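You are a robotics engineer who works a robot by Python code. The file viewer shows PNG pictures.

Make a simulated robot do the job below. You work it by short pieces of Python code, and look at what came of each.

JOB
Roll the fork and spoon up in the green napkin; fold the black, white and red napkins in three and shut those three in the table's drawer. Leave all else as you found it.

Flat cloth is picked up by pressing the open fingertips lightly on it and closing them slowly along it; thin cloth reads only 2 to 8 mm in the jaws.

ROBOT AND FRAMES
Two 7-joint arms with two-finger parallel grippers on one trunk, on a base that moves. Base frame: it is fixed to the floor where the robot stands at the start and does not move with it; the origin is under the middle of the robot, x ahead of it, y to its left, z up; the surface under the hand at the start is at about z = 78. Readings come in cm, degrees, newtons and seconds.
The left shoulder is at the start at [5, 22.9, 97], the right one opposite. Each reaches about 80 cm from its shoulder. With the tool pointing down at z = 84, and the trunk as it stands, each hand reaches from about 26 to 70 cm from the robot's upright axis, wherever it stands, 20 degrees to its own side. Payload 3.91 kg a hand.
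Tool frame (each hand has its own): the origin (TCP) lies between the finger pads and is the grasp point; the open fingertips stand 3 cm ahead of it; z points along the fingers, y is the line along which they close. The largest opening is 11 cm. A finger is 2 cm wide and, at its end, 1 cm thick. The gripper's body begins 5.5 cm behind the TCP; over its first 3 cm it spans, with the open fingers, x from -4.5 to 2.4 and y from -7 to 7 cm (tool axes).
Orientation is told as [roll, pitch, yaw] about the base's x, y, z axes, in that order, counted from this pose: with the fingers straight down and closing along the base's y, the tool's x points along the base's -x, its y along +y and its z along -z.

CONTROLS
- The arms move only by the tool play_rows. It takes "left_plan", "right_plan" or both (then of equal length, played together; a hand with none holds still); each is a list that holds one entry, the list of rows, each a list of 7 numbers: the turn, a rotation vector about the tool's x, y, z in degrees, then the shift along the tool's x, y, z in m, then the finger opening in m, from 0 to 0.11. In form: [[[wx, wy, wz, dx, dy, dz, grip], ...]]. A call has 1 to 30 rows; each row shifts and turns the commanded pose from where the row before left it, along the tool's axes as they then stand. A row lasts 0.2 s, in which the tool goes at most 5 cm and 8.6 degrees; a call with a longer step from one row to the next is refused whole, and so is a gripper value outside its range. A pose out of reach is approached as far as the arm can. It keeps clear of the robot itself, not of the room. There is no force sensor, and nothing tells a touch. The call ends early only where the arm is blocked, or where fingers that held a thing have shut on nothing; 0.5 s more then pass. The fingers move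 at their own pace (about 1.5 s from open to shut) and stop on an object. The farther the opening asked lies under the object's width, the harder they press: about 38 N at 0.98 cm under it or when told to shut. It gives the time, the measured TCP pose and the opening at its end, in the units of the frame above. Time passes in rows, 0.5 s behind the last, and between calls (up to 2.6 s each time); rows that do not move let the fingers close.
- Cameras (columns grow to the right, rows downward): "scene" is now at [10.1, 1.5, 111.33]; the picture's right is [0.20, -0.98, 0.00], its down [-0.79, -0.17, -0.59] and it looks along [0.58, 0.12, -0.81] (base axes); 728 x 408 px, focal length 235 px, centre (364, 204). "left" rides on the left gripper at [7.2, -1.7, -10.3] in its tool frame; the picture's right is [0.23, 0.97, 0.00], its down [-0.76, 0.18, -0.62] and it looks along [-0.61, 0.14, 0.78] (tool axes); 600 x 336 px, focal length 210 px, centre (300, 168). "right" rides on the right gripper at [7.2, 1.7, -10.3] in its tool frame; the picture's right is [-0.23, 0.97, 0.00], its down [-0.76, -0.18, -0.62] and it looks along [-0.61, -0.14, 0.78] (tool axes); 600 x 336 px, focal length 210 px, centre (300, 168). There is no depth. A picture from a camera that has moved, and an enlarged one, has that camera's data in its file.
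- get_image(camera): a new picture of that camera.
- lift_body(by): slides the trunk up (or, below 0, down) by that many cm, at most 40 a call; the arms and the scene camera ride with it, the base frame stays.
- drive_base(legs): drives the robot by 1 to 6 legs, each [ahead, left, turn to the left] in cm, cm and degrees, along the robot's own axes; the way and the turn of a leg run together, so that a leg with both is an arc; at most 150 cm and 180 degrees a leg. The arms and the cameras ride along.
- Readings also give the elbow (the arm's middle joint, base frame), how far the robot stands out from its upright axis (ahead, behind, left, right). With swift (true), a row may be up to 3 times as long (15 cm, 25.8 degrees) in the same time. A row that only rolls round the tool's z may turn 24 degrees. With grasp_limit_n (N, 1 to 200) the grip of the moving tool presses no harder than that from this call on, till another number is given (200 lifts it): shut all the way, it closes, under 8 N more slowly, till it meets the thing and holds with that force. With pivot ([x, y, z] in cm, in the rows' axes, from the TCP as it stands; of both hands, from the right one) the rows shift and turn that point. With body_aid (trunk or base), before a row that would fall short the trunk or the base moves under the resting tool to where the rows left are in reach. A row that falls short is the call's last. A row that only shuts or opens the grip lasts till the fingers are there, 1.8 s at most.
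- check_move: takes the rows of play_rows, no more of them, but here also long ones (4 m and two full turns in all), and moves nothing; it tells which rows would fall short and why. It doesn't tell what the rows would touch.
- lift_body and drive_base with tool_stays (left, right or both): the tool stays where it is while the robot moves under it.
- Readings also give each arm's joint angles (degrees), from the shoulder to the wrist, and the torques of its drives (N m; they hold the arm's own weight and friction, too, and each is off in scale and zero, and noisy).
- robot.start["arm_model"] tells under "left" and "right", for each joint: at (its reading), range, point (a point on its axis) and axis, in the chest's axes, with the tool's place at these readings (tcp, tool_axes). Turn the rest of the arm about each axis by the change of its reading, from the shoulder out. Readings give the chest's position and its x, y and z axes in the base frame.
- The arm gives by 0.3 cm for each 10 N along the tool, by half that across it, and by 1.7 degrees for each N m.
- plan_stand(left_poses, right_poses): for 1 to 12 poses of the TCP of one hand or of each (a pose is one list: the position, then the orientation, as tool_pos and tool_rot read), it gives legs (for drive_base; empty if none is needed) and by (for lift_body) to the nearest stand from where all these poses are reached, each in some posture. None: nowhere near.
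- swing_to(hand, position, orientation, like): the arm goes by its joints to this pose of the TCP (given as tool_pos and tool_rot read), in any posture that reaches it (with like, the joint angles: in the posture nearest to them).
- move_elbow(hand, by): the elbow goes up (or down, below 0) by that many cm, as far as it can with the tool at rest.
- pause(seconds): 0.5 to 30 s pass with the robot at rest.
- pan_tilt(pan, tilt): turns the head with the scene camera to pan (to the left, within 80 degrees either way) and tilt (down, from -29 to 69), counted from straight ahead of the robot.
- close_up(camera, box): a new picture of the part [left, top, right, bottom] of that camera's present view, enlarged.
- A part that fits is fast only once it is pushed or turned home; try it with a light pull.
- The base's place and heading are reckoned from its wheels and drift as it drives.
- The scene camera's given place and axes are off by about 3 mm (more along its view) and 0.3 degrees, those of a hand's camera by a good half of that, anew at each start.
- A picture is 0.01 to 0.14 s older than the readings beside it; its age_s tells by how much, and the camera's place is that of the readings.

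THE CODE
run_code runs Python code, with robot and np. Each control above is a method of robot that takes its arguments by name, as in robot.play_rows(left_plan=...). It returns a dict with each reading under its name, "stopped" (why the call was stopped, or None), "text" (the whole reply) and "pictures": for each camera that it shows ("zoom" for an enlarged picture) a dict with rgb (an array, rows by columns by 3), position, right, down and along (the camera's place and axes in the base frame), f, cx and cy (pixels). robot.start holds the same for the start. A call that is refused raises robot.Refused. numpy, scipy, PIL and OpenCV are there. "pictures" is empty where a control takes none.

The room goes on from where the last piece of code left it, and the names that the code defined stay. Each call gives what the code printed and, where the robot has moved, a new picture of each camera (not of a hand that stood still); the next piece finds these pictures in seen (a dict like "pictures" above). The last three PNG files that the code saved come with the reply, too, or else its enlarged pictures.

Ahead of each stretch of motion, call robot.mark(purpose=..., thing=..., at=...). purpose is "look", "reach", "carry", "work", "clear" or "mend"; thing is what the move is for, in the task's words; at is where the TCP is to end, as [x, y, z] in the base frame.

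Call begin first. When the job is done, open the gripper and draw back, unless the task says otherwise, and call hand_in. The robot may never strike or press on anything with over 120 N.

Request:
begin()

```text
The code runs in /workdir/runs/start0.
t: 0.0
left_tool_pos: [47.03, 32.84, 84.28]
left_tool_rot: [-0.2, -0.1, -0.5]
left_gripper_width: 10.99
left_joint angles: [97.0, 60.5, -88.0, 96.4, 94.5, -97.5, 35.8]
left_joint torques: [7.57, -0.88, 5.34, -0.9, -0.19, -0.05, 0.14]
left_elbow: [21.9, 48.9, 99.11]
right_tool_pos: [50.53, -17.93, 86.36]
right_tool_rot: [0.4, -0.1, 0.3]
right_gripper_width: 10.99
right_joint angles: [99.1, 37.4, -88.1, 88.4, -82.7, 97.2, -128.7]
right_joint torques: [13.67, -0.31, 7.21, -2.78, -0.01, 0.09, 0.17]
right_elbow: [30.5, -40.12, 101.11]
trunk travel left (down, up): [-19.0, 31.3]
robot x, y, heading: [0.33, -0.21, 0.1]
stands out: [55.0, 30.0, 55.0, 46.0]
chest position: [-0.01, -0.0, 96.99]
chest axes: [[1.0, 0.0, 0.0], [0.0, 1.0, 0.0], [0.0, 0.0, 1.0]]
head pan, tilt: [11.8, 53.9]
at 0 s; pictures: scene, right, left
```

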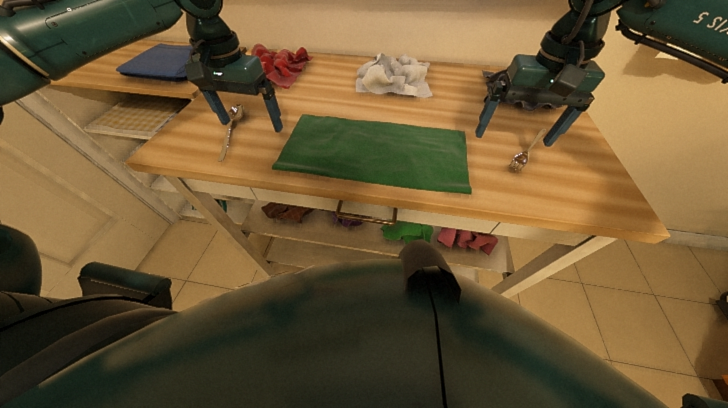

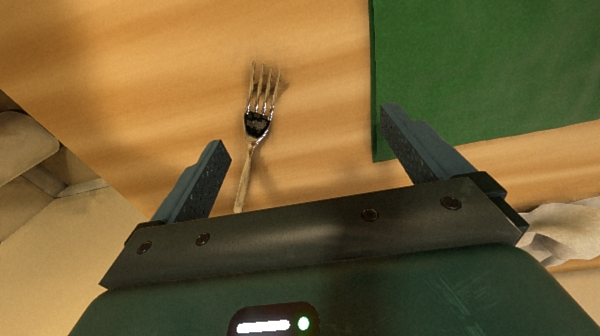

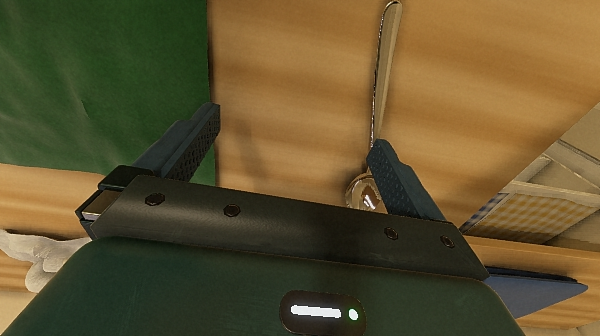

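```python
print(robot.start.keys())
for k,v in robot.start.items():
    if k not in('pictures','text'): print(k,v)
from PIL import Image
def save(p,name,scale=1):
    im=Image.fromarray(np.asarray(p['rgb']).astype(np.uint8))
    if scale!=1: im=im.resize((int(im.width*scale),int(im.height*scale)),Image.LANCZOS)
    im.save(name)
for k,p in robot.start['pictures'].items(): print(k,{a:b for a,b in p.items() if a!='rgb'})
r=robot.close_up(camera='scene',box=[200,20,440,155]); save(r['pictures']['zoom'],'a.png')
r=robot.close_up(camera='scene',box=[400,20,640,155]); save(r['pictures']['zoom'],'b.png')
r=robot.close_up(camera='scene',box=[240,130,520,290]); save(r['pictures']['zoom'],'c.png')
print({a:(b if a!='rgb' else b.shape) for a,b in r['pictures']['zoom'].items()})
```

```text
dict_keys(['stopped', 'text', 't', 'left_tool_pos', 'left_tool_rot', 'left_gripper_width', 'left_joint angles', 'left_joint torques', 'left_elbow', 'right_tool_pos', 'right_tool_rot', 'right_gripper_width', 'right_joint angles', 'right_joint torques', 'right_elbow', 'trunk travel left (down, up)', 'robot x, y, heading', 'stands out', 'chest position', 'chest axes', 'head pan, tilt', 'pictures', 'arm_model'])
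stopped None
t 0.0
left_tool_pos [47.03, 32.84, 84.28]
left_tool_rot [-0.2, -0.1, -0.5]
left_gripper_width 10.99
left_joint angles [97.0, 60.5, -88.0, 96.4, 94.5, -97.5, 35.8]
left_joint torques [7.57, -0.88, 5.34, -0.9, -0.19, -0.05, 0.14]
left_elbow [21.9, 48.9, 99.11]
right_tool_pos [50.53, -17.93, 86.36]
right_tool_rot [0.4, -0.1, 0.3]
right_gripper_width 10.99
right_joint angles [99.1, 37.4, -88.1, 88.4, -82.7, 97.2, -128.7]
right_joint torques [13.67, -0.31, 7.21, -2.78, -0.01, 0.09, 0.17]
right_elbow [30.5, -40.12, 101.11]
trunk travel left (down, up) [-19.0, 31.3]
robot x, y, heading [0.33, -0.21, 0.1]
stands out [55.0, 30.0, 55.0, 46.0]
chest position [-0.01, -0.0, 96.99]
chest axes [[1.0, 0.0, 0.0], [0.0, 1.0, 0.0], [0.0, 0.0, 1.0]]
head pan, tilt [11.8, 53.9]
arm_model {'left': {'at': [97.03, 60.49, -88.02, 96.4, 94.54, -97.46, 35.77], 'range': [[-66.0, 170.0], [-23.0, 147.0], [-147.0, 147.0], [2.0, 144.0], [-164.0, 164.0], [-115.0, 115.0], [-172.0, 172.0]], 'point': [[5.0, 16.46, 0.0], [5.0, 22.9, 0.0], [9.55, 30.99, 0.56], [21.88, 48.89, 2.15], [30.71, 44.88, 3.58], [47.01, 32.93, 6.29], [47.02, 32.9, 0.79]], 'axis': [[0.0, -1.0, 0.0], [-0.1223, 0.0, 0.9925], [-0.4889, -0.8702, -0.0603], [0.152, -0.017, -0.9882], [-0.7991, 0.5862, -0.133], [-0.5918, -0.8061, 0.0029], [-0.0009, 0.0043, 1.0]], 'slides': [False, False, False, False, False, False, False], 'tcp': [47.03, 32.84, -12.71], 'tool_axes': [[-1.0, 0.0089, -0.0009], [0.0089, 1.0, -0.0043], [0.0009, -0.0043, -1.0]]}, 'right': {'at': [99.1, 37.36, -88.1, 88.39, -82.73, 97.24, -128.67], 'range': [[-66.0, 170.0], [-23.0, 147.0], [-147.0, 147.0], [2.0, 144.0], [-164.0, 164.0], [-115.0, 115.0], [-172.0, 172.0]], 'point': [[5.0, -16.46, 0.0], [5.0, -22.9, 0.0], [12.3, -28.54, 1.17], [30.52, -40.12, 4.15], [37.96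, -33.92, 5.67], [50.52, -18.07, 8.36], [50.52, -18.04, 2.86]], 'axis': [[0.0, -1.0, 0.0], [0.1581, 0.0, -0.9874], [0.7848, -0.6069, 0.1257], [-0.1779, -0.0264, 0.9837], [0.6155, 0.777, 0.1322], [-0.7841, 0.6206, 0.0034], [0.0012, 0.007, -1.0]], 'slides': [False, False, False, False, False, False, False], 'tcp': [50.54, -17.94, -10.64], 'tool_axes': [[-1.0, -0.0053, -0.0012], [-0.0054, 1.0, 0.007], [0.0012, 0.007, -1.0]]}}
scene {'position': array([ 10.1 ,   1.5 , 111.33]), 'right': array([ 0.2044, -0.9789,  0.    ]), 'down': array([-0.7908, -0.1651, -0.5894]), 'along': array([ 0.577 ,  0.1205, -0.8078]), 'f': 234.8, 'cx': 364.0, 'cy': 204.0, 'age_s': 0.04}
right {'position': array([ 43.25, -16.3 ,  96.72]), 'right': array([0.2211, 0.9752, 0.0073]), 'down': array([ 0.7612, -0.1773,  0.6239]), 'along': array([ 0.6097, -0.1324, -0.7815]), 'f': 209.5, 'cx': 300.0, 'cy': 168.0, 'age_s': 0.048}
left {'position': array([39.85, 31.35, 94.65]), 'right': array([-0.2196,  0.9756, -0.0047]), 'down': array([0.7618, 0.1744, 0.624 ]), 'along': array([ 0.6095,  0.1335, -0.7815]), 'f': 209.5, 'cx': 300.0, 'cy': 168.0, 'age_s': 0.032}
{'position': array([ 10.1 ,   1.5 , 111.33]), 'right': array([ 0.2044, -0.9789,  0.    ]), 'down': array([-0.7908, -0.1651, -0.5894]), 'along': array([ 0.577 ,  0.1205, -0.8078]), 'f': 598.8, 'cx': 323.2, 'cy': 188.7, 'age_s': 0.04, 'rgb': (408, 728, 3)}
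at 0 s; pictures: a.png, b.png, c.png
```

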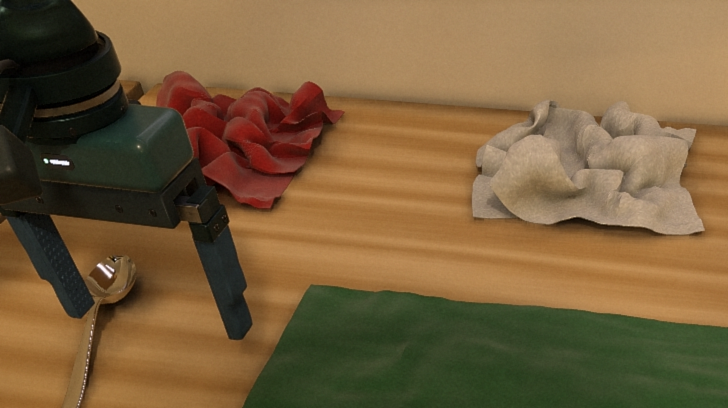

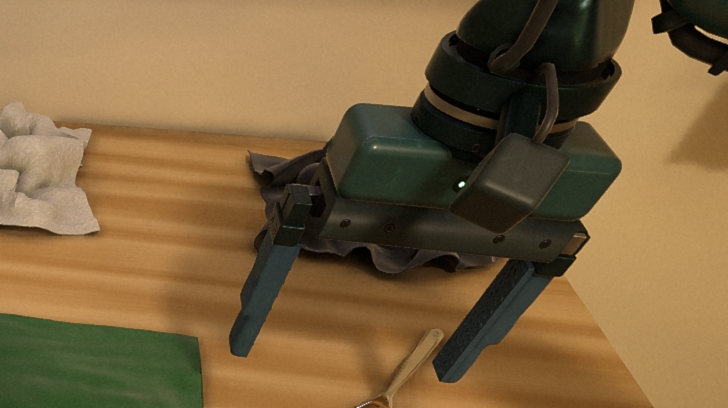

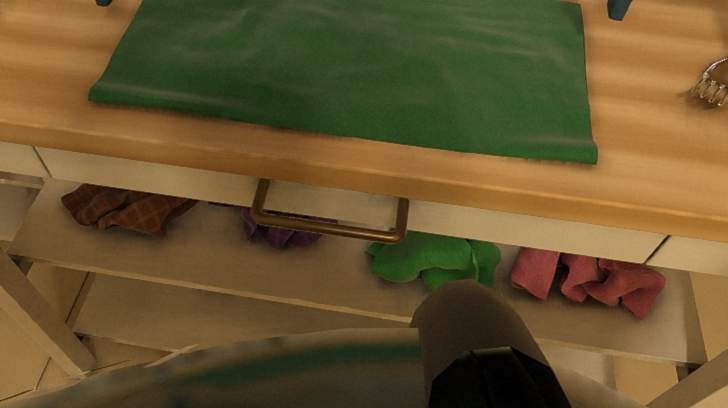

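```python
import cv2
from scipy.spatial.transform import Rotation as R
from PIL import ImageDraw
def ray(p,u,v):
    d=np.array(p['along'])+np.array(p['right'])*(u-p['cx'])/p['f']+np.array(p['down'])*(v-p['cy'])/p['f']
    return np.array(p['position']),d/np.linalg.norm(d)
def hit(p,u,v,z=78):
    o,d=ray(p,u,v); return o+d*(z-o[2])/d[2]
def proj(p,X):
    X=np.asarray(X,float)-np.array(p['position'])
    a=X@np.array(p['along'])
    return np.stack([p['cx']+p['f']*(X@np.array(p['right']))/a,p['cy']+p['f']*(X@np.array(p['down']))/a],-1)
def tri(*obs):
    A=np.zeros((3,3));b=np.zeros(3);rs=[]
    for p,u,v in obs:
        o,d=ray(p,u,v);M=np.eye(3)-np.outer(d,d);A+=M;b+=M@o;rs.append((o,M))
    X=np.linalg.solve(A,b)
    return X.round(2),[round(float(np.linalg.norm(M@(X-o))),2) for o,M in rs]
def ortho(p,name,xr=(25,95),yr=(-55,65),z=78,s=10,grid=5):
    xs=xr[1]-np.arange(int((xr[1]-xr[0])*s))/s; ys=yr[1]-np.arange(int((yr[1]-yr[0])*s))/s
    X,Y=np.meshgrid(xs,ys,indexing='ij')
    P=np.stack([X,Y,np.full_like(X,z)],-1)
    uv=proj(p,P).astype(np.float32)
    back=((P-np.array(p['position']))@np.array(p['along']))<=0.1
    uv[back]=-10
    im=cv2.remap(np.asarray(p['rgb']).astype(np.uint8),uv[...,0]-0.5,uv[...,1]-0.5,cv2.INTER_CUBIC)
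    im=Image.fromarray(im)
    if name:
        d=ImageDraw.Draw(im,'RGBA')
        for x in range(int(np.ceil(xr[0]/grid)*grid),int(xr[1])+1,grid):
            r_=(xr[1]-x)*s; d.line([(0,r_),(im.width,r_)],fill=(0,255,255,70 if x%10 else 120)); d.text((2,r_-11),str(x),fill=(255,255,255,255))
        for y in range(int(np.ceil(yr[0]/grid)*grid),int(yr[1])+1,grid):
            c=(yr[1]-y)*s; d.line([(c,0),(c,im.height)],fill=(0,255,255,70 if y%10 else 120)); d.text((c+2,2),str(y),fill=(255,255,255,255))
        im.save(name)
    return im
S0=robot.start['pictures']
ortho(S0['scene'],'a.png',xr=(25,95),yr=(-55,70))
for n,(u,v) in dict(gFL=(303,115),gFR=(465,132),gNL=(272,168),gNR=(472,193),tNL=(127,163),tNR=(670,236),tFR=(574,71)).items(): print(n,hit(S0['scene'],u,v).round(1))
print(tri((S0['scene'],465.5,131.5),(S0['right'],373,162)))
print(hit(S0['right'],373,162))
```

```text
gFL [57.1 26.4 78. ]
gFR [ 58.3 -11.8  78. ]
gNL [38.8 26.1 78. ]
gNR [ 40.3 -12.3  78. ]
tNL [34.2 55.3 78. ]
tNR [ 37.7 -42.7  78. ]
tFR [ 95. -45.  78.]
(array([ 58.16, -11.62,  78.52]), [0.25, 0.25])
[ 58.87163827 -11.30803738  78.        ]
at 0 s; pictures: a.png
```

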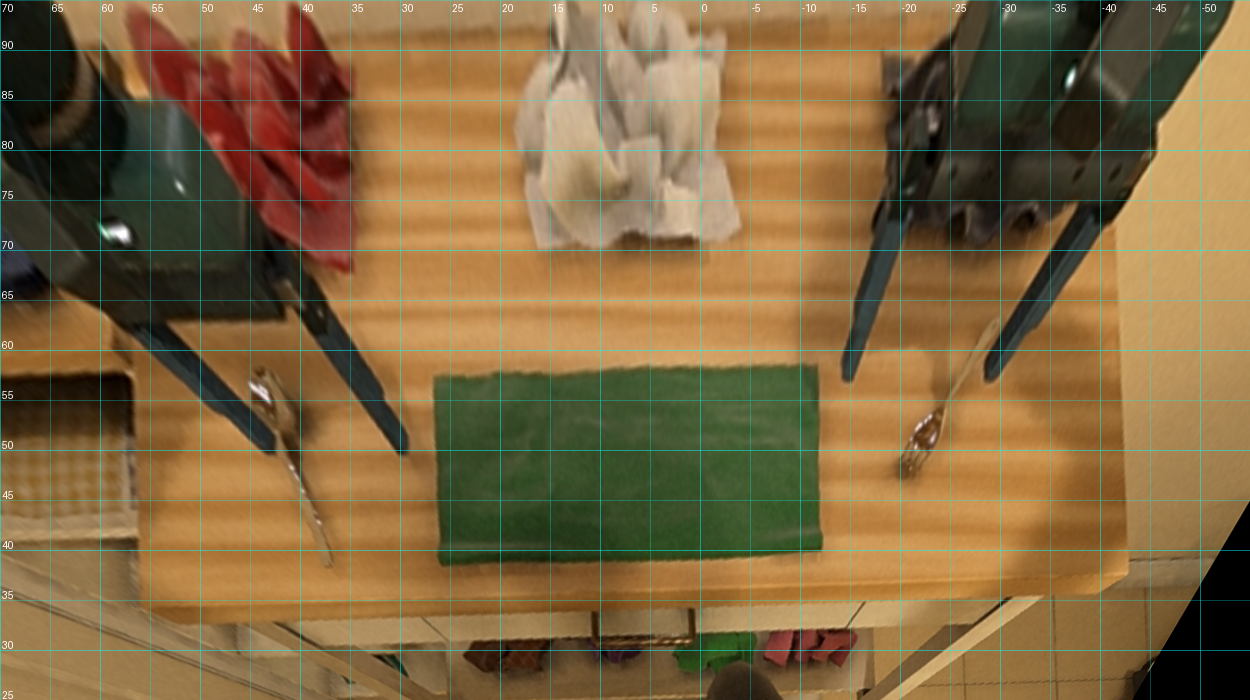

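```python
import time
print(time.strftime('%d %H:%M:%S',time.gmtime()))
Z={}
def zoom(cam,box,name=None,key=None):
    r=robot.close_up(camera=cam,box=[int(b) for b in box]); p=r['pictures']['zoom']
    if name: save(p,name)
    if key: Z[key]=p
    return p
zoom('scene',[170,95,310,175],'a.png','spoonS')
zoom('scene',[445,120,585,200],'b.png','forkS')
zoom('right',[130,40,450,220],'c.png','forkR')
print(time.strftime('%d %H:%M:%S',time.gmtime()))
```

```text
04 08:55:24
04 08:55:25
at 0 s; pictures: a.png, b.png, c.png
```

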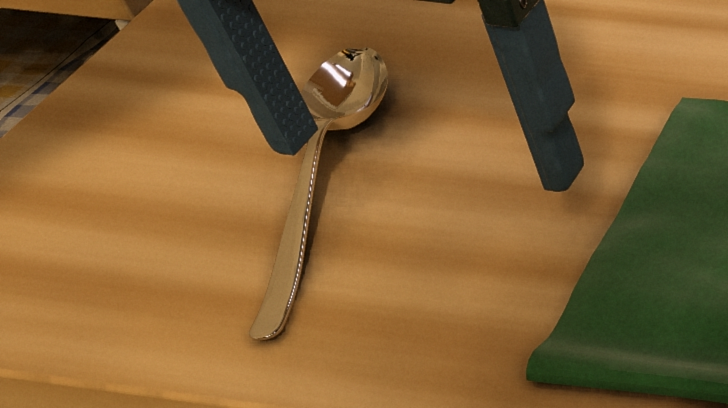

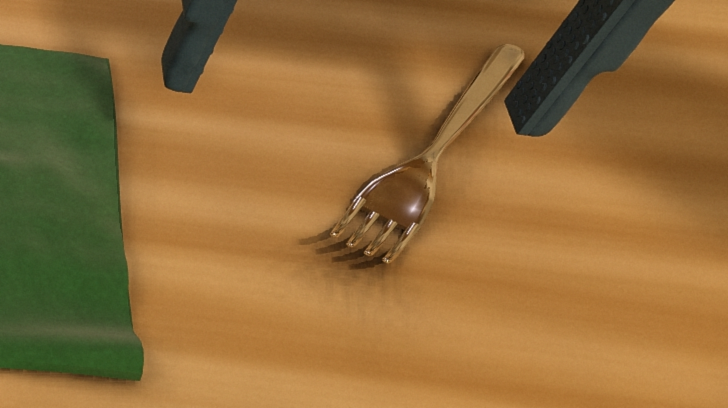

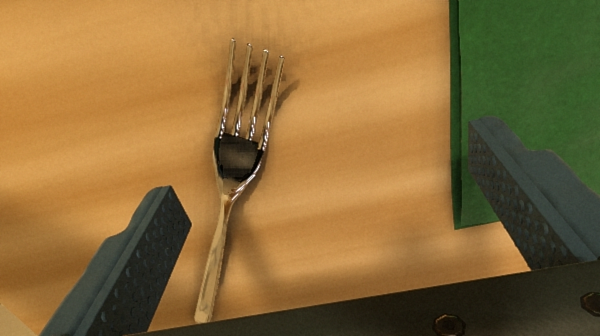

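```python
zoom('left',[200,0,600,224],'a.png','spoonL')
zoom('left',[0,0,300,168],'b.png','greenL')
zoom('scene',[340,40,450,102],'c.png','whiteS')
# fork
for a,b in [((333,235),(283,57)),((386,260),(233,39)),((512,46),(201,320)),((428,158),(229,200))]:
    print(tri((Z['forkS'],*a),(Z['forkR'],*b)))
print('green corner lower',tri((Z['forkS'],108,59),(Z['forkR'],454,229)))
```

```text
(array([ 46.9 , -18.6 ,  79.82]), [0.12, 0.12])
(array([ 45.85, -20.28,  79.88]), [0.08, 0.08])
(array([ 63.6 , -29.78,  77.72]), [0.04, 0.04])
(array([ 53.44, -23.62,  78.8 ]), [0.15, 0.15])
green corner lower (array([ 58.51, -11.59,  78.23]), [0.24, 0.24])
at 0 s; pictures: a.png, b.png, c.png
```

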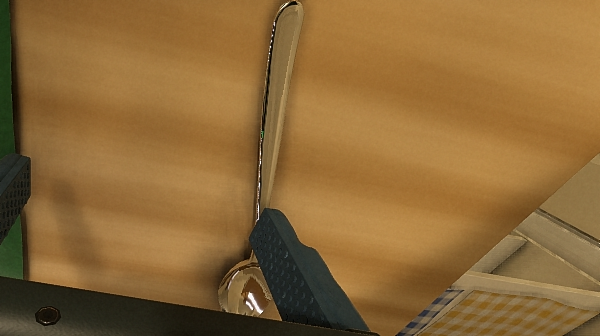

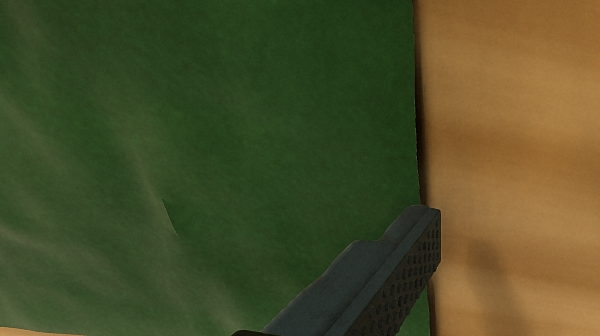

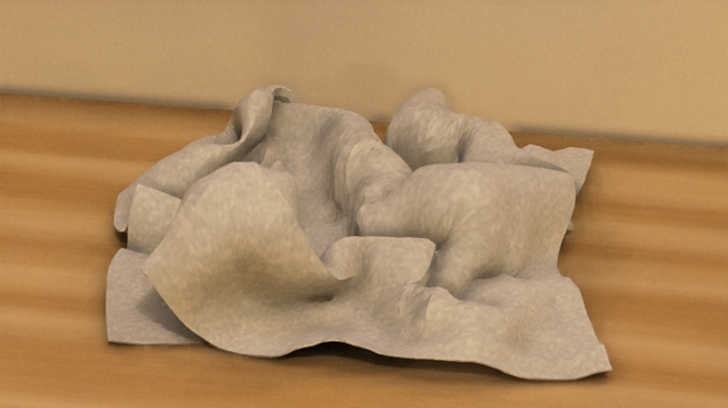

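```python
from scipy.interpolate import PchipInterpolator
R0=np.diag([-1.,1,-1])
def Rm(e): return R.from_euler('xyz',e,degrees=True).as_matrix()@R0
def Eu(M): return R.from_matrix(M@R0).as_euler('xyz',degrees=True)
last=robot.start
CMD={h:dict(p=np.array(last[h+'_tool_pos'],float),e=np.array(last[h+'_tool_rot'],float),g=11.0) for h in('left','right')}
def sync(r=None,hands=('left','right')):
    r=r or last
    for h in hands:
        CMD[h]['p']=np.array(r[h+'_tool_pos'],float); e=np.array(r[h+'_tool_rot'],float)
        e[2]+=360*np.round((CMD[h]['e'][2]-e[2])/360); CMD[h]['e']=e
def traj(h,wps,start=None):
    # wps: (nrows,pos,euler,grip cm); None keeps the value
    c=start or CMD[h]; T=[0];V=[np.r_[c['p'],c['e'],c['g']]]
    for n,p,e,g in wps:
        v=V[-1].copy()
        if p is not None: v[:3]=p
        if e is not None: v[3:6]=e
        if g is not None: v[6]=g
        T.append(T[-1]+n);V.append(v)
    V=np.array(V);t=np.arange(T[-1]+1)
    out=PchipInterpolator(T,V,axis=0)(t)
    out[:,6]=np.interp(t,T,V[:,6])
    return out
def torows(tr):
    rows=[]
    for a,b in zip(tr[:-1],tr[1:]):
        Ra,Rb=Rm(a[3:6]),Rm(b[3:6])
        w=np.degrees(R.from_matrix(Ra.T@Rb).as_rotvec()); d=Ra.T@(b[:3]-a[:3])/100
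        rows.append([float(x) for x in np.r_[w,d,np.clip(b[6],0,11)/100]])
    return rows
def show(r):
    print('t',r['t'],'stopped',r['stopped'])
    for h in('left','right'):
        print(' ',h,r[h+'_tool_pos'],r[h+'_tool_rot'],'w',r[h+'_gripper_width'],'| cmd',CMD[h]['p'].round(2),CMD[h]['e'].round(1),'| q',r[h+'_joint angles'])
def prep(L,Rr):
    trs={}
    if L is not None: trs['left']=L if isinstance(L,np.ndarray) else traj('left',L)
    if Rr is not None: trs['right']=Rr if isinstance(Rr,np.ndarray) else traj('right',Rr)
    n=max(len(t) for t in trs.values())
    for h in trs: trs[h]=np.vstack([trs[h]]+[trs[h][-1:]]*(n-len(trs[h])))
    rows={h:torows(t) for h,t in trs.items()}
    return trs,rows,n-1
def lims(rows):
    return {h:(round(max(np.linalg.norm(r[3:6]) for r in rs)*100,2),round(max(np.linalg.norm(r[:3]) for r in rs),2)) for h,rs in rows.items()}
def check(L=None,Rr=None):
    trs,rows,n=prep(L,Rr); print('rows',n,'max step',lims(rows))
    k=int(np.ceil(n/30)); idx=sorted(set(list(range(0,n,k))+[n]))
    r=robot.check_move(**{h+'_plan':[torows(t[idx])] for h,t in trs.items()})
    print(r['text'][:900]); return r
def go(L=None,Rr=None,quiet=False,**kw):
    global last
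    trs,rows,n=prep(L,Rr)
    for h,(d,w) in lims(rows).items():
        assert d<=5.0 and w<=8.6 or kw.get('swift'),(h,d,w)
    k=int(np.ceil(n/30)); cuts=np.linspace(0,n,k+1).round().astype(int)
    for a,b in zip(cuts[:-1],cuts[1:]):
        r=robot.play_rows(**{h+'_plan':[rs[a:b]] for h,rs in rows.items()},**kw); last=r
        for h,t in trs.items(): CMD[h].update(p=t[b,:3].copy(),e=t[b,3:6].copy(),g=float(t[b,6]))
        if r['stopped']:
            print('STOP',r['text'][:600]); show(r); sync(r,trs.keys()); raise RuntimeError('stopped')
    if not quiet: show(r)
    return r
print('spoon end',tri((Z['spoonS'],265,338),(Z['spoonL'],291,2)))
for z in(77.5,77.8,78.5): print(z,hit(Z['spoonS'],265,338,z).round(2),hit(Z['spoonL'],291,2,z).round(2))
print('spoon neck',hit(Z['spoonS'],323,125,78.8).round(2),hit(Z['spoonL'],256,255,78.8).round(2))
print('spoon tip',hit(Z['spoonS'],362,48,79).round(2), 'bowl sides',hit(Z['spoonS'],305,88,78.9).round(2),hit(Z['spoonS'],388,80,78.9).round(2))
print('mid',hit(Z['spoonS'],300,210,78.5).round(2),hit(Z['spoonL'],272,130,78.5).round(2))
ims=[ortho(p,None,xr=(33,65),yr=(20,60),z=77.7,s=15) for p in(S0['scene'],S0['left'])]
W=Image.new('RGB',(1200,480)); W.paste(ims[0],(0,0));W.paste(ims[1],(600,0));W.save('a.png')
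ims=[ortho(p,None,xr=(38,70),yr=(-46,-6),z=77.7,s=15) for p in(S0['scene'],S0['right'])]
W=Image.new('RGB',(1200,480)); W.paste(ims[0],(0,0));W.paste(ims[1],(600,0));W.save('b.png')
```

```text
spoon end (array([38.55, 37.08, 77.93]), [0.09, 0.09])
77.5 [38.88 37.64 77.5 ] [38.57 37.14 77.5 ]
77.8 [38.63 37.32 77.8 ] [38.6  37.04 77.8 ]
78.5 [38.03 36.57 78.5 ] [38.65 36.81 78.5 ]
spoon neck [50.87 41.38 78.8 ] [50.92 40.82 78.8 ]
spoon tip [56.71 42.6  79.  ] bowl sides [53.23 43.63 78.9 ] [54.62 40.14 78.9 ]
mid [45.45 39.47 78.5 ] [43.45 38.35 78.5 ]
at 0 s; pictures: a.png, b.png
```

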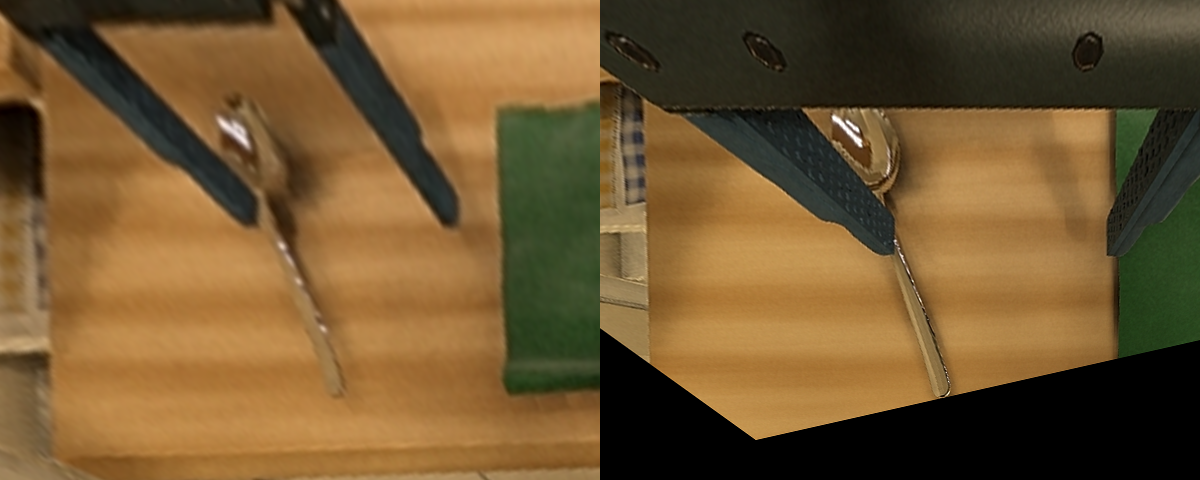

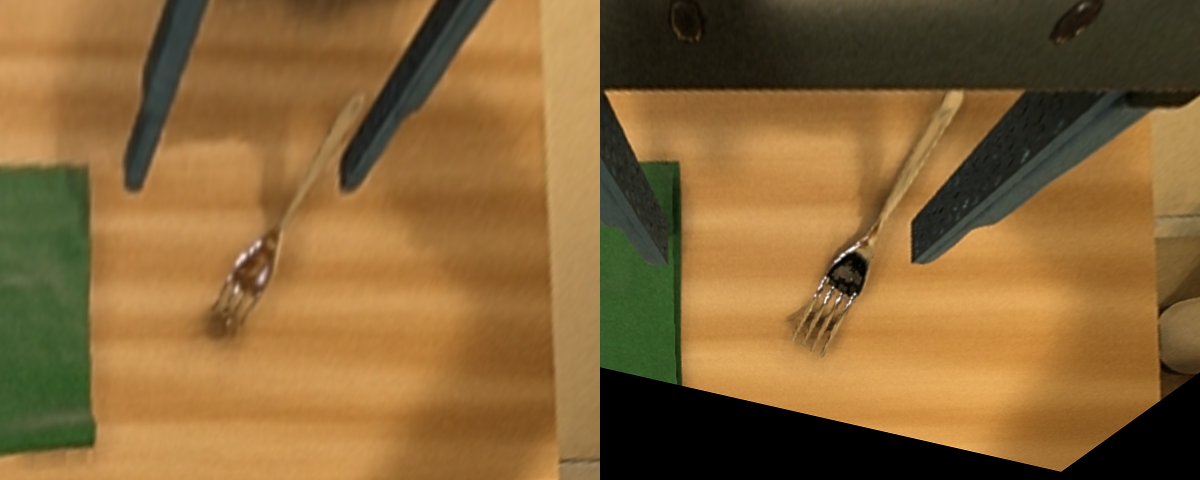

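```python
from scipy.optimize import least_squares
AM=robot.start['arm_model']
def fk(h,q):
    m=AM[h]; T=np.eye(4); pts=[]
    for i in range(7):
        a=np.array(m['axis'][i]);p=np.array(m['point'][i]); pts.append(T[:3,:3]@p+T[:3,3])
        Ri=R.from_rotvec(a/np.linalg.norm(a)*np.radians(q[i]-m['at'][i])).as_matrix()
        Ti=np.eye(4);Ti[:3,:3]=Ri;Ti[:3,3]=p-Ri@p; T=T@Ti
    return T[:3,:3]@np.array(m['tcp'])+T[:3,3],T[:3,:3]@np.array(m['tool_axes']).T,pts
def ik(h,p,e,chest=(0,0,97),q0=None,marg=0):
    m=AM[h]; rg=np.array(m['range'],float); q0=np.array(q0 if q0 is not None else last[h+'_joint angles'],float)
    q0=np.clip(q0,rg[:,0]+marg+.1,rg[:,1]-marg-.1)
    pt=np.array(p,float)-np.array(chest); Rt=Rm(e)
    def f(q):
        a,b,_=fk(h,q); return np.r_[a-pt,np.degrees(R.from_matrix(Rt.T@b).as_rotvec())*.3,(q-q0)*.002]
    s=least_squares(f,q0,bounds=(rg[:,0]+marg,rg[:,1]-marg))
    return s.x.round(0),round(float(np.linalg.norm(f(s.x)[:6])),2),(fk(h,s.x)[2][3]+np.array(chest)).round(0)
for zc in(97,110):
    for y in(0,25):
        for roll in(35,0,-65):
            print(zc,y,roll,ik('left',[49,y,80.5],[roll,0,2],(0,0,zc)))
for zc in(97,110):
    print(zc,ik('right',[49,-11,80.5],[20,0,2],(0,0,zc)),ik('right',[49,3,82],[-30,0,2],(0,0,zc)),ik('right',[55.3,-24.8,80.8],[0,0,-31],(0,0,zc)))
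```

```text
97 0 35 (array([  95.,  -10., -101.,   56.,   87., -115.,   65.]), 0.0, array([35., 15., 99.]))
97 0 0 (array([ 93.,  11., -90.,  79.,  93., -92.,  70.]), 0.0, array([36., 27., 99.]))
97 0 -65 (array([ 64.,  37., -69.,  94., 117., -46.,  37.]), 0.0, array([29., 40., 86.]))
97 25 35 (array([  97.,   33., -102.,   92.,   78., -112.,   57.]), 0.0, array([ 32.,  38., 100.]))
97 25 0 (array([ 93.,  49., -90.,  95.,  92., -92.,  48.]), 0.0, array([27., 45., 98.]))
97 25 -65 (array([ 66.,  63., -71.,  83., 145., -70.,   5.]), 0.0, array([19., 50., 91.]))
110 0 35 (array([  80.,  -14., -106.,   47.,   77., -105.,   64.]), 0.0, array([ 34.,  14., 104.]))
110 0 0 (array([ 79.,  10., -94.,  75.,  81., -82.,  68.]), 0.0, array([ 35.,  26., 104.]))
110 0 -65 (array([ 50.,  31., -68.,  82., 117., -45.,  18.]), 0.0, array([26., 37., 93.]))
110 25 35 (array([  84.,   30., -106.,   86.,   68., -101.,   61.]), 0.0, array([ 33.,  37., 106.]))
110 25 0 (array([ 80.,  48., -95.,  92.,  83., -78.,  47.]), 0.0, array([ 27.,  44., 106.]))
110 25 -65 (array([ 49.,  55., -66.,  70., 141., -69., -10.]), 0.0, array([20., 47., 98.]))
97 (array([  87.,   39.,  -84.,   94.,  -80.,   79., -128.]), 0.0, array([ 30., -41.,  96.])) (array([  98.,  -13., -100.,   54.,  -90.,  112., -118.]), 0.0, array([ 35., -14., 101.])) (array([  94.,   40.,  -92.,   76.,  -87.,   92., -112.]), 0.0, array([ 30., -41.,  99.]))
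110 (array([  75.,   37.,  -90.,   90.,  -88.,   66., -132.]), 0.0, array([ 30., -40., 103.])) (array([  84.,  -16., -107.,   48.,  -98.,  101., -118.]), 0.0, array([ 34., -13., 106.])) (array([  82.,   38.,  -95.,   73.,  -93.,   78., -113.]), 0.0, array([ 30., -40., 106.]))
at 0 s; pictures: none, as the robot has not moved
```

```python
robot.mark(purpose='reach',thing='fork and spoon',at=[55.3,-24.8,83.5])
last=robot.lift_body(by=13,tool_stays='both'); show(last); print(last['chest position'],last['robot x, y, heading'])
sync()
go(L=[(6,[48.15,39.9,83.6],[0,0,16.4],3.5)],Rr=[(6,[55.3,-24.8,83.6],[0,0,-31],3.5)])
```

```text
t 2.6 stopped None
  left [47.04, 32.8, 84.19] [-0.4, 0.0, -0.4] w 10.99 | cmd [47.03 32.84 84.28] [-0.2 -0.1 -0.5] | q [84.2, 60.3, -94.4, 96.2, 86.4, -80.7, 35.8]
  right [50.54, -17.95, 86.29] [0.5, 0.0, 0.2] w 10.99 | cmd [ 50.53 -17.93  86.36] [ 0.4 -0.1  0.3] | q [87.2, 38.0, -94.3, 89.9, -91.9, 83.6, -128.1]
[0.03, -0.01, 109.92] [0.33, -0.21, 0.1]
t 4.3 stopped None
  left [48.15, 39.98, 83.68] [0.0, 0.2, 16.3] w 3.51 | cmd [48.15 39.9  83.6 ] [ 0.   0.  16.4] | q [82.5, 63.9, -92.8, 86.9, 87.3, -80.4, 39.5]
  right [55.32, -24.75, 83.67] [0.1, -0.2, -30.8] w 3.51 | cmd [ 55.3 -24.8  83.6] [  0.   0. -31.] | q [84.2, 38.9, -94.1, 75.1, -92.6, 81.2, -112.7]
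at 4 s; pictures: scene, right, left
```

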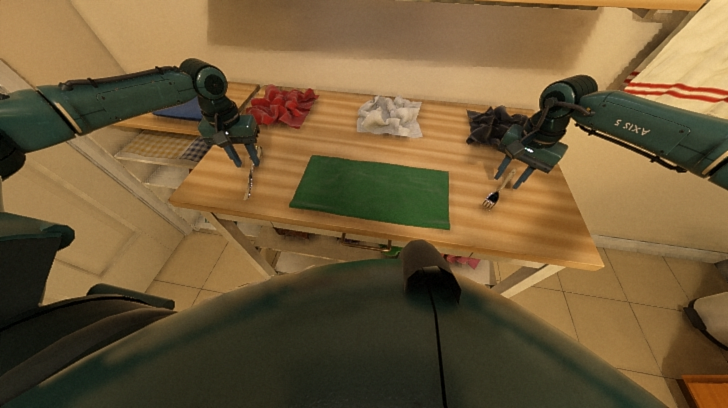

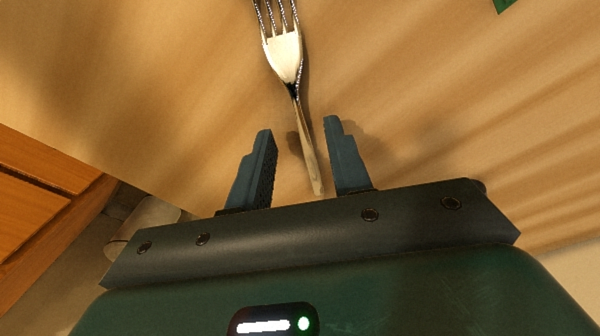

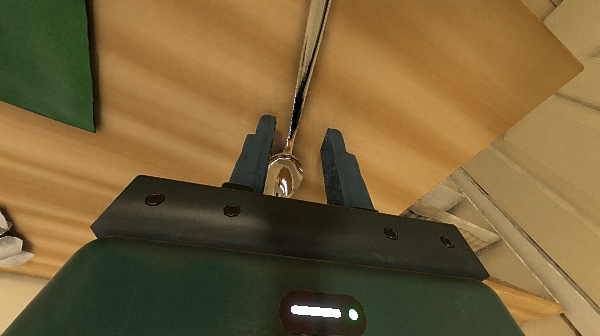

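```python
S1=dict(seen)
print('R fork end',tri((S1['right'],319,194),(Z['forkR'],201,320),(Z['forkS'],512,46)))
print('R neck',hit(S1['right'],296,97,78.7).round(2),'mid',hit(S1['right'],305,140,78.4).round(2))
print('L',hit(S1['left'],322,2,78.3).round(2),hit(S1['left'],299,100,78.7).round(2),hit(S1['left'],288,152,78.7).round(2))
print('green far left corner',tri((S1['left'],94,132),(S0['scene'],303,115),(S1['scene'],312,155)))
print('table corner NL',tri((S1['left'],584,68),(S0['scene'],127,163),(S1['scene'],168,200)))
zoom('scene',[280,140,460,240],'a.png','greenS')
zoom('scene',[455,90,545,150],'b.png','blackS')
zoom('scene',[235,78,335,134],'c.png','redS')
zoom('scene',[340,86,440,142],None,'whiteS1')
```

```text
R fork end (array([ 63.37, -29.6 ,  77.88]), [0.08, 0.04, 0.07])
R neck [ 53.75 -23.59  78.7 ] mid [ 57.03 -25.73  78.4 ]
L [41.18 37.58 78.3 ] [46.83 39.19 78.7 ] [51.37 40.63 78.7 ]
green far left corner (array([56.67, 26.17, 78.73]), [0.54, 0.36, 0.22])
table corner NL (array([34.79, 56.79, 77.19]), [0.03, 0.11, 0.12])
at 4 s; pictures: a.png, b.png, c.png
```

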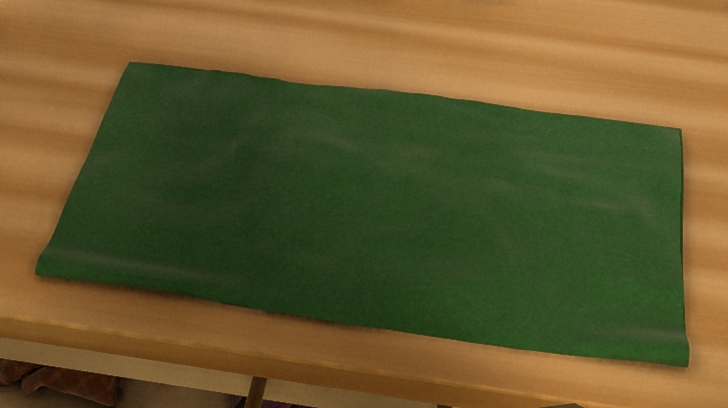

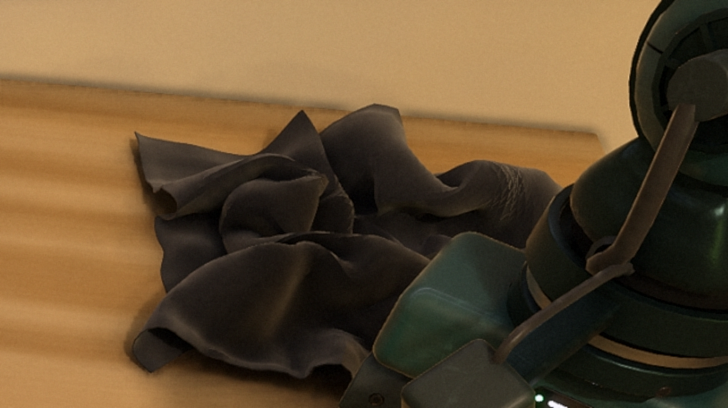

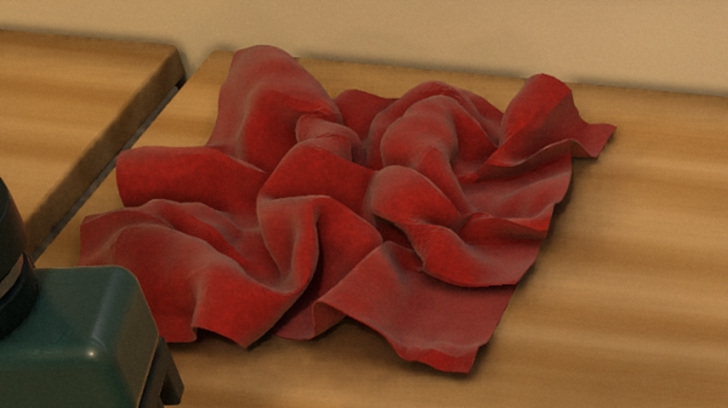

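```python
G=Z['greenS']
for n,(u,v),z in [('FL',(129,63),78.3),('FR',(682,129),78.2),('NL',(36,274),78.0),('NR',(688,367),78.0),('Nmid',(560,351),78.0),('Fmid',(560,115),78.2),('Rmid',(683,240),78.2)]: print(n,hit(G,u,v,z).round(1))
robot.mark(purpose='reach',thing='fork and spoon',at=[55.3,-24.7,80.85])
go(L=[(4,[48.2,39.7,80.85],None,3.2),(1,None,None,None),(1,None,None,0)],Rr=[(4,[55.35,-24.7,80.85],None,3.2),(1,None,None,None),(1,None,None,0)],grasp_limit_n=20)
```

```text
FL [56.8 26.5 78.3]
FR [ 58.3 -11.8  78.2]
NL [38.5 25.9 78. ]
NR [ 39.9 -12.1  78. ]
Nmid [39.5 -5.  78. ]
Fmid [58.  -3.7 78.2]
Rmid [ 48.8 -11.8  78.2]
t 7.3 stopped None
  left [48.3, 39.67, 81.21] [-0.3, -0.2, 16.5] w 0.58 | cmd [48.2  39.7  80.85] [ 0.   0.  16.4] | q [79.5, 62.9, -93.1, 85.7, 86.2, -77.0, 39.9]
  right [55.37, -24.67, 81.09] [0.3, -0.2, -30.8] w 0.7 | cmd [ 55.35 -24.7   80.85] [  0.   0. -31.] | q [81.6, 37.9, -94.6, 73.4, -93.7, 78.5, -113.2]
at 7 s; pictures: scene, right, left
```

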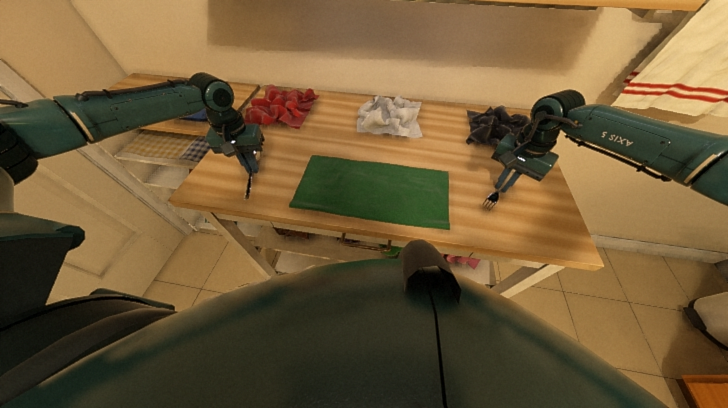

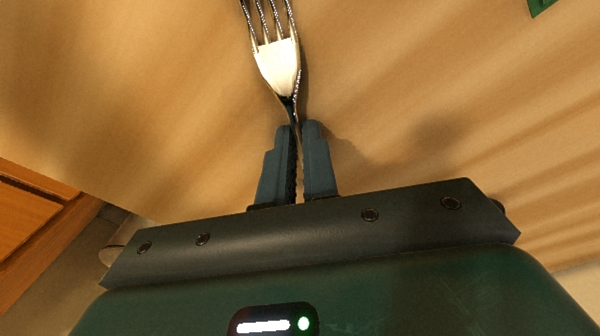

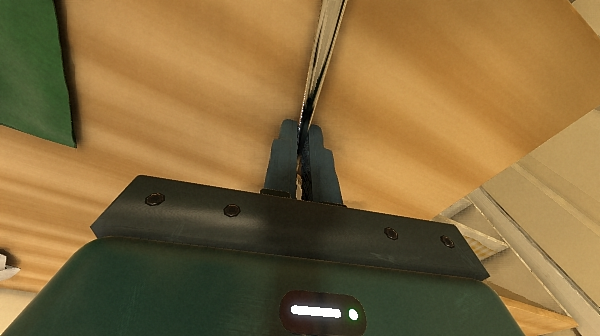

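```python
robot.mark(purpose='carry',thing='fork',at=[49.15,-2.5,81.8])
go(L=[(3,[48.3,39.0,84.5],[0,0,15],None),(10,[49.2,20,85.5],[0,0,2],None),(4,None,None,None)],
   Rr=[(3,[55.2,-24.0,84.5],[0,0,-29],None),(9,[49.3,-3.2,84.5],[0,0,1],None),(4,[49.15,-2.5,81.8],[0,0,2],None),(1,None,None,None)])
```

```text
t 10.9 stopped None
  left [49.19, 20.07, 85.51] [0.0, 0.1, 1.8] w 0.58 | cmd [49.2 20.  85.5] [0. 0. 2.] | q [85.1, 42.2, -92.8, 93.7, 86.0, -84.2, 53.6]
  right [49.16, -2.51, 81.81] [0.0, 0.1, 1.9] w 0.7 | cmd [49.15 -2.5  81.8 ] [0. 0. 2.] | q [82.7, 14.3, -96.2, 79.3, -95.5, 81.0, -116.2]
at 11 s; pictures: scene, right, left
```

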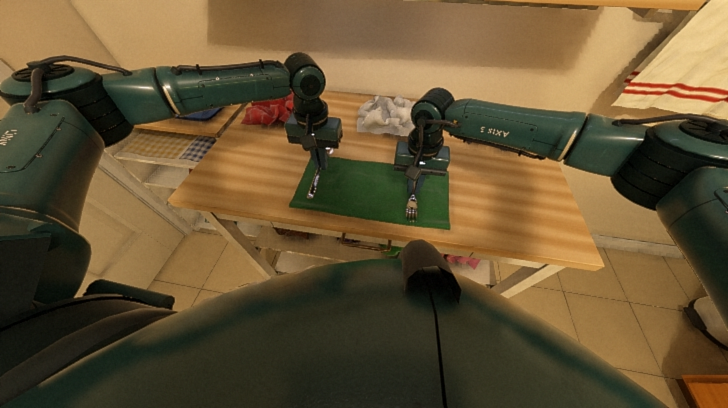

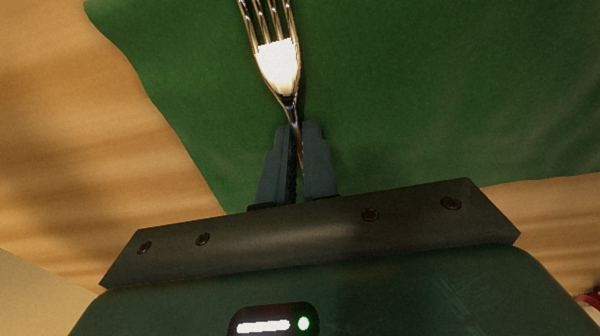

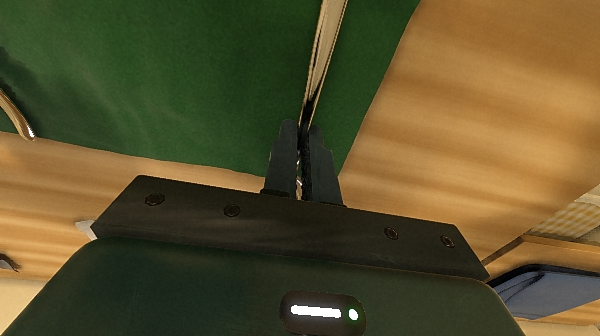

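```python
print(hit(seen['left'],33,138,78.7).round(1), hit(seen['left'],60,146,78.4).round(1))
robot.mark(purpose='carry',thing='spoon',at=[49.4,-0.2,81.9])
go(Rr=[(1,None,None,2.2),(3,[49.1,-3.5,85.5],None,2.4),(6,[48.9,-19,85.5],[0,0,2],4.5),(8,None,None,None)],
   L=[(4,None,None,None),(8,[49.4,0.4,84.2],None,None),(4,[49.4,-0.2,81.9],None,None),(1,None,None,None)])
zoom('scene',[340,130,470,240],'a.png')
```

```text
[58.4 -3.4 78.7] [59.  -1.7 78.4]
t 14.8 stopped None
  left [49.33, -0.2, 81.84] [0.1, 0.2, 1.9] w 0.58 | cmd [49.4 -0.2 81.9] [0. 0. 2.] | q [80.9, 9.6, -94.1, 74.8, 82.8, -82.5, 67.9]
  right [48.87, -19.02, 85.54] [0.1, -0.2, 2.0] w 4.52 | cmd [ 48.9 -19.   85.5] [0. 0. 2.] | q [86.0, 41.2, -94.5, 94.5, -93.7, 83.0, -128.3]
at 15 s; pictures: scene, right, left, a.png
```

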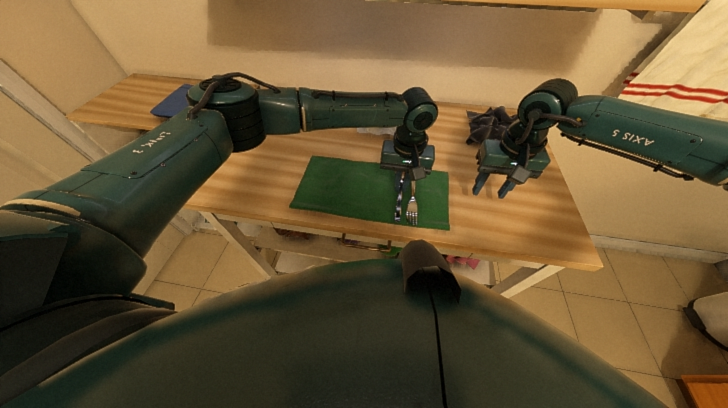

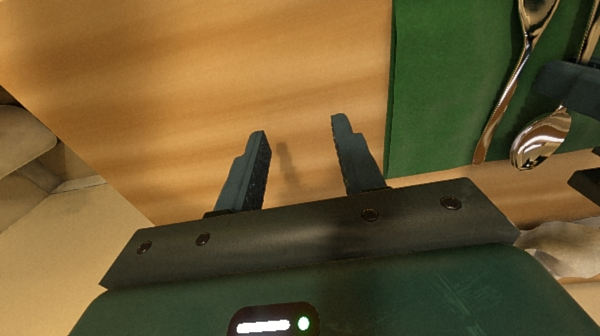

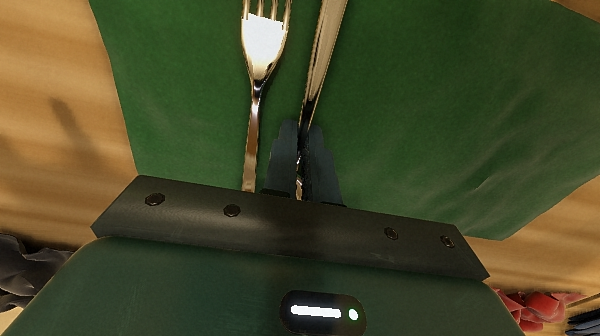

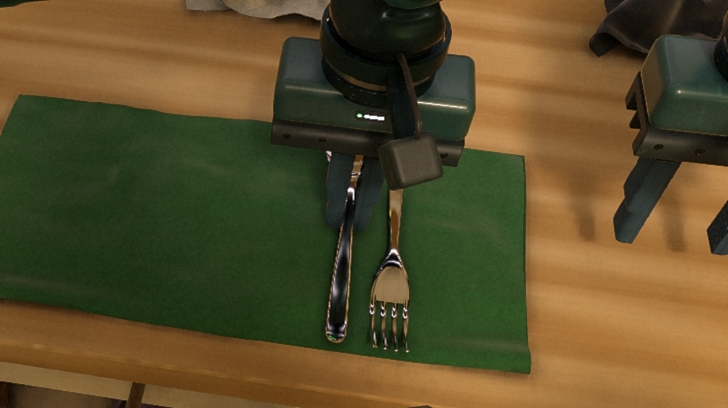

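```python
robot.mark(purpose='reach',thing='green napkin edge',at=[48.9,-11.0,81.0])
go(L=[(1,None,None,1.8),(3,[49.4,0.6,86],None,2.4),(7,[49.2,22,87.5],[0,0,2],6),(1,None,None,None)],
   Rr=[(5,None,None,None),(5,[48.9,-11.3,83.2],[3,0,2],3.8),(3,[48.9,-11.0,81.05],[4,0,2],3.8),(1,None,None,None)])
zoom('scene',[340,130,470,240],'a.png')
```

```text
t 18.0 stopped None
  left [49.1, 22.08, 87.57] [0.2, -0.2, 1.7] w 6.0 | cmd [49.2 22.  87.5] [0. 0. 2.] | q [87.3, 45.3, -92.2, 94.9, 87.5, -86.1, 51.4]
  right [48.86, -11.01, 81.31] [3.5, -0.1, 1.8] w 3.94 | cmd [ 48.9  -11.    81.05] [4. 0. 2.] | q [80.9, 30.2, -94.6, 89.2, -95.9, 77.8, -122.3]
at 18 s; pictures: scene, right, left, a.png
```

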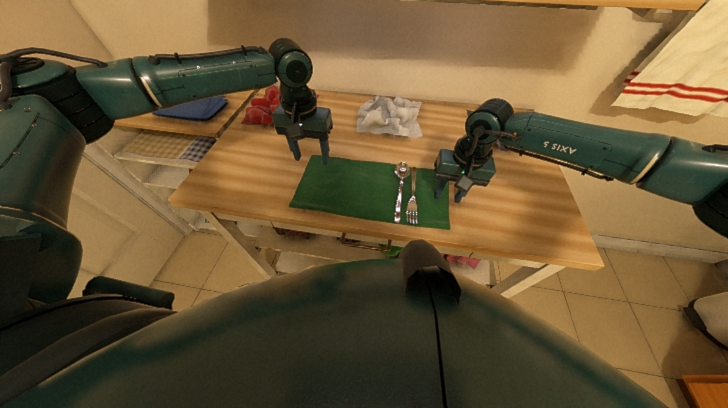

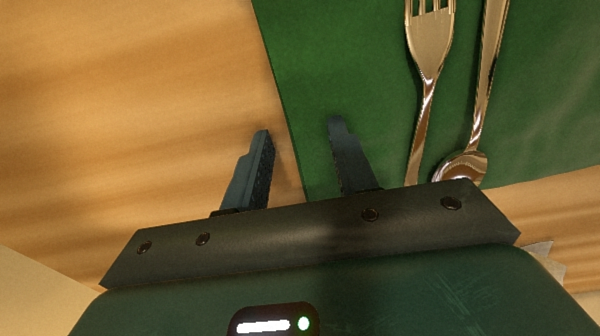

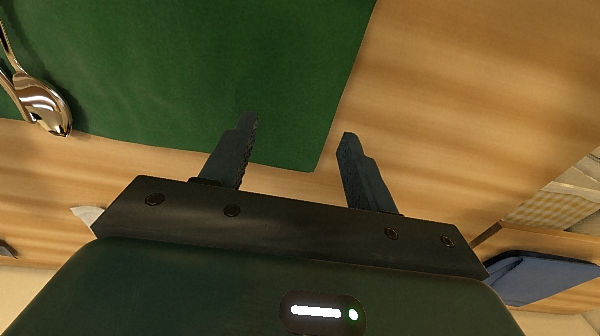

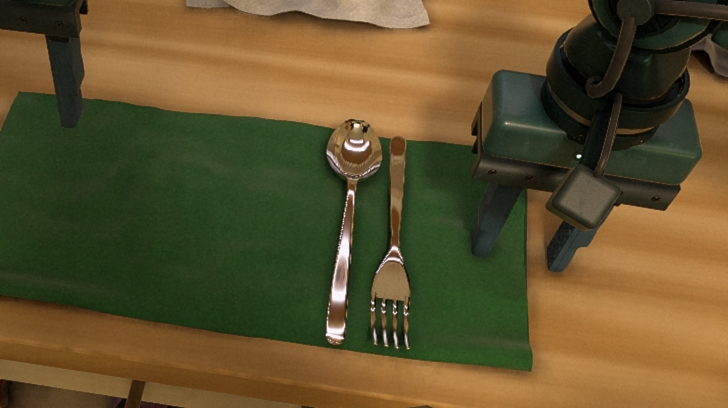

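```python
robot.mark(purpose='work',thing='green napkin',at=[48.9,-10.8,81.05])
go(Rr=[(6,[48.9,-10.8,81.05],[0,0,2],0),(1,None,None,None)],grasp_limit_n=25)
zoom('scene',[380,140,490,235],'a.png')
zoom('right',[180,30,420,220],'b.png')
```

```text
t 19.6 stopped None
  left [49.11, 22.07, 87.55] [0.2, -0.2, 1.7] w 6.0 | cmd [49.2 22.  87.5] [0. 0. 2.] | q [87.3, 45.3, -92.2, 94.9, 87.5, -86.1, 51.4]
  right [48.92, -10.71, 81.27] [0.3, -0.1, 2.4] w 0.26 | cmd [ 48.9  -10.8   81.05] [0. 0. 2.] | q [81.8, 28.1, -95.7, 88.3, -97.0, 80.0, -121.2]
at 20 s; pictures: scene, right, a.png, b.png
```

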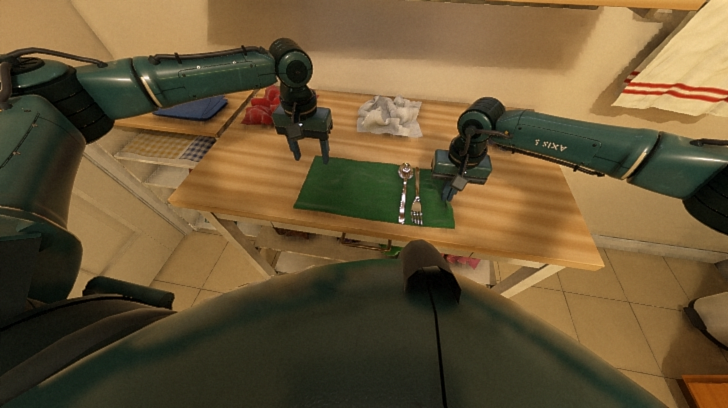

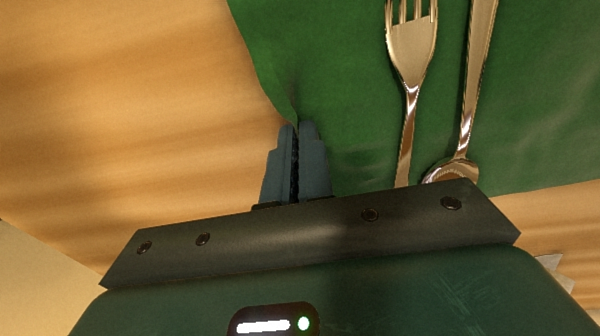

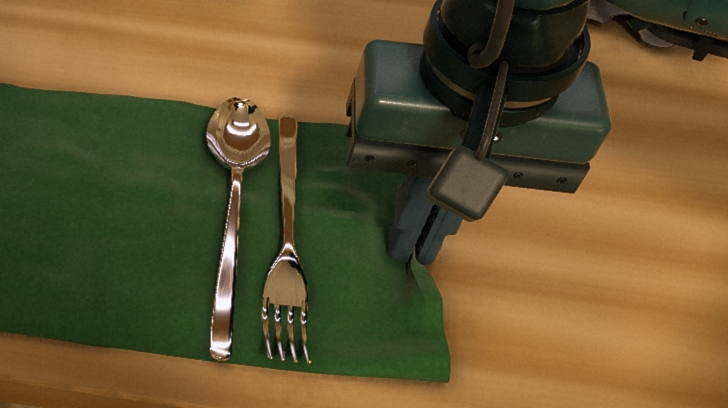

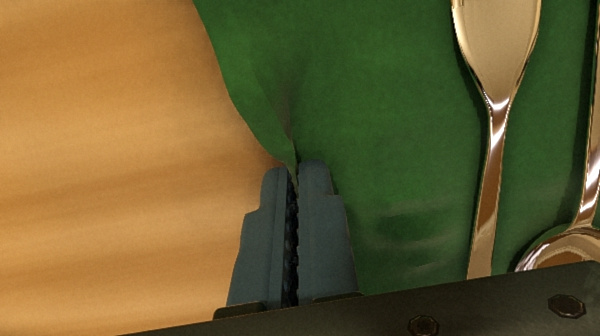

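```python
ZT=78.1
def tcp(tip,e): return np.array(tip,float)-3*Rm(e)[:,2]
def W(n,tip,e,g=None): return (n,tcp(tip,e),e,g)
robot.mark(purpose='work',thing='green napkin',at=list(tcp([48.6,1.2,80.6],[-30,0,2])))
go(L=[(8,[49,35,88],[0,0,2],None)],
   Rr=[W(4,[48.9,-9.0,82.3],[-3,0,2]),W(4,[48.8,-4.5,85.0],[-12,0,2]),W(4,[48.7,-0.5,83.5],[-23,0,2]),W(4,[48.6,1.2,80.6],[-30,0,2])])
zoom('scene',[350,140,480,240],'a.png')
```

```text
t 23.3 stopped None
  left [48.96, 35.01, 88.06] [0.1, -0.3, 1.7] w 6.0 | cmd [49. 35. 88.] [0. 0. 2.] | q [86.1, 60.0, -90.2, 91.0, 87.7, -86.2, 32.8]
  right [48.48, 2.68, 83.3] [-30.1, -0.2, 2.2] w 0.29 | cmd [48.55  2.7  83.2 ] [-30.   0.   2.] | q [85.3, -14.0, -106.4, 52.2, -97.3, 102.2, -115.8]
at 23 s; pictures: scene, right, left, a.png
```

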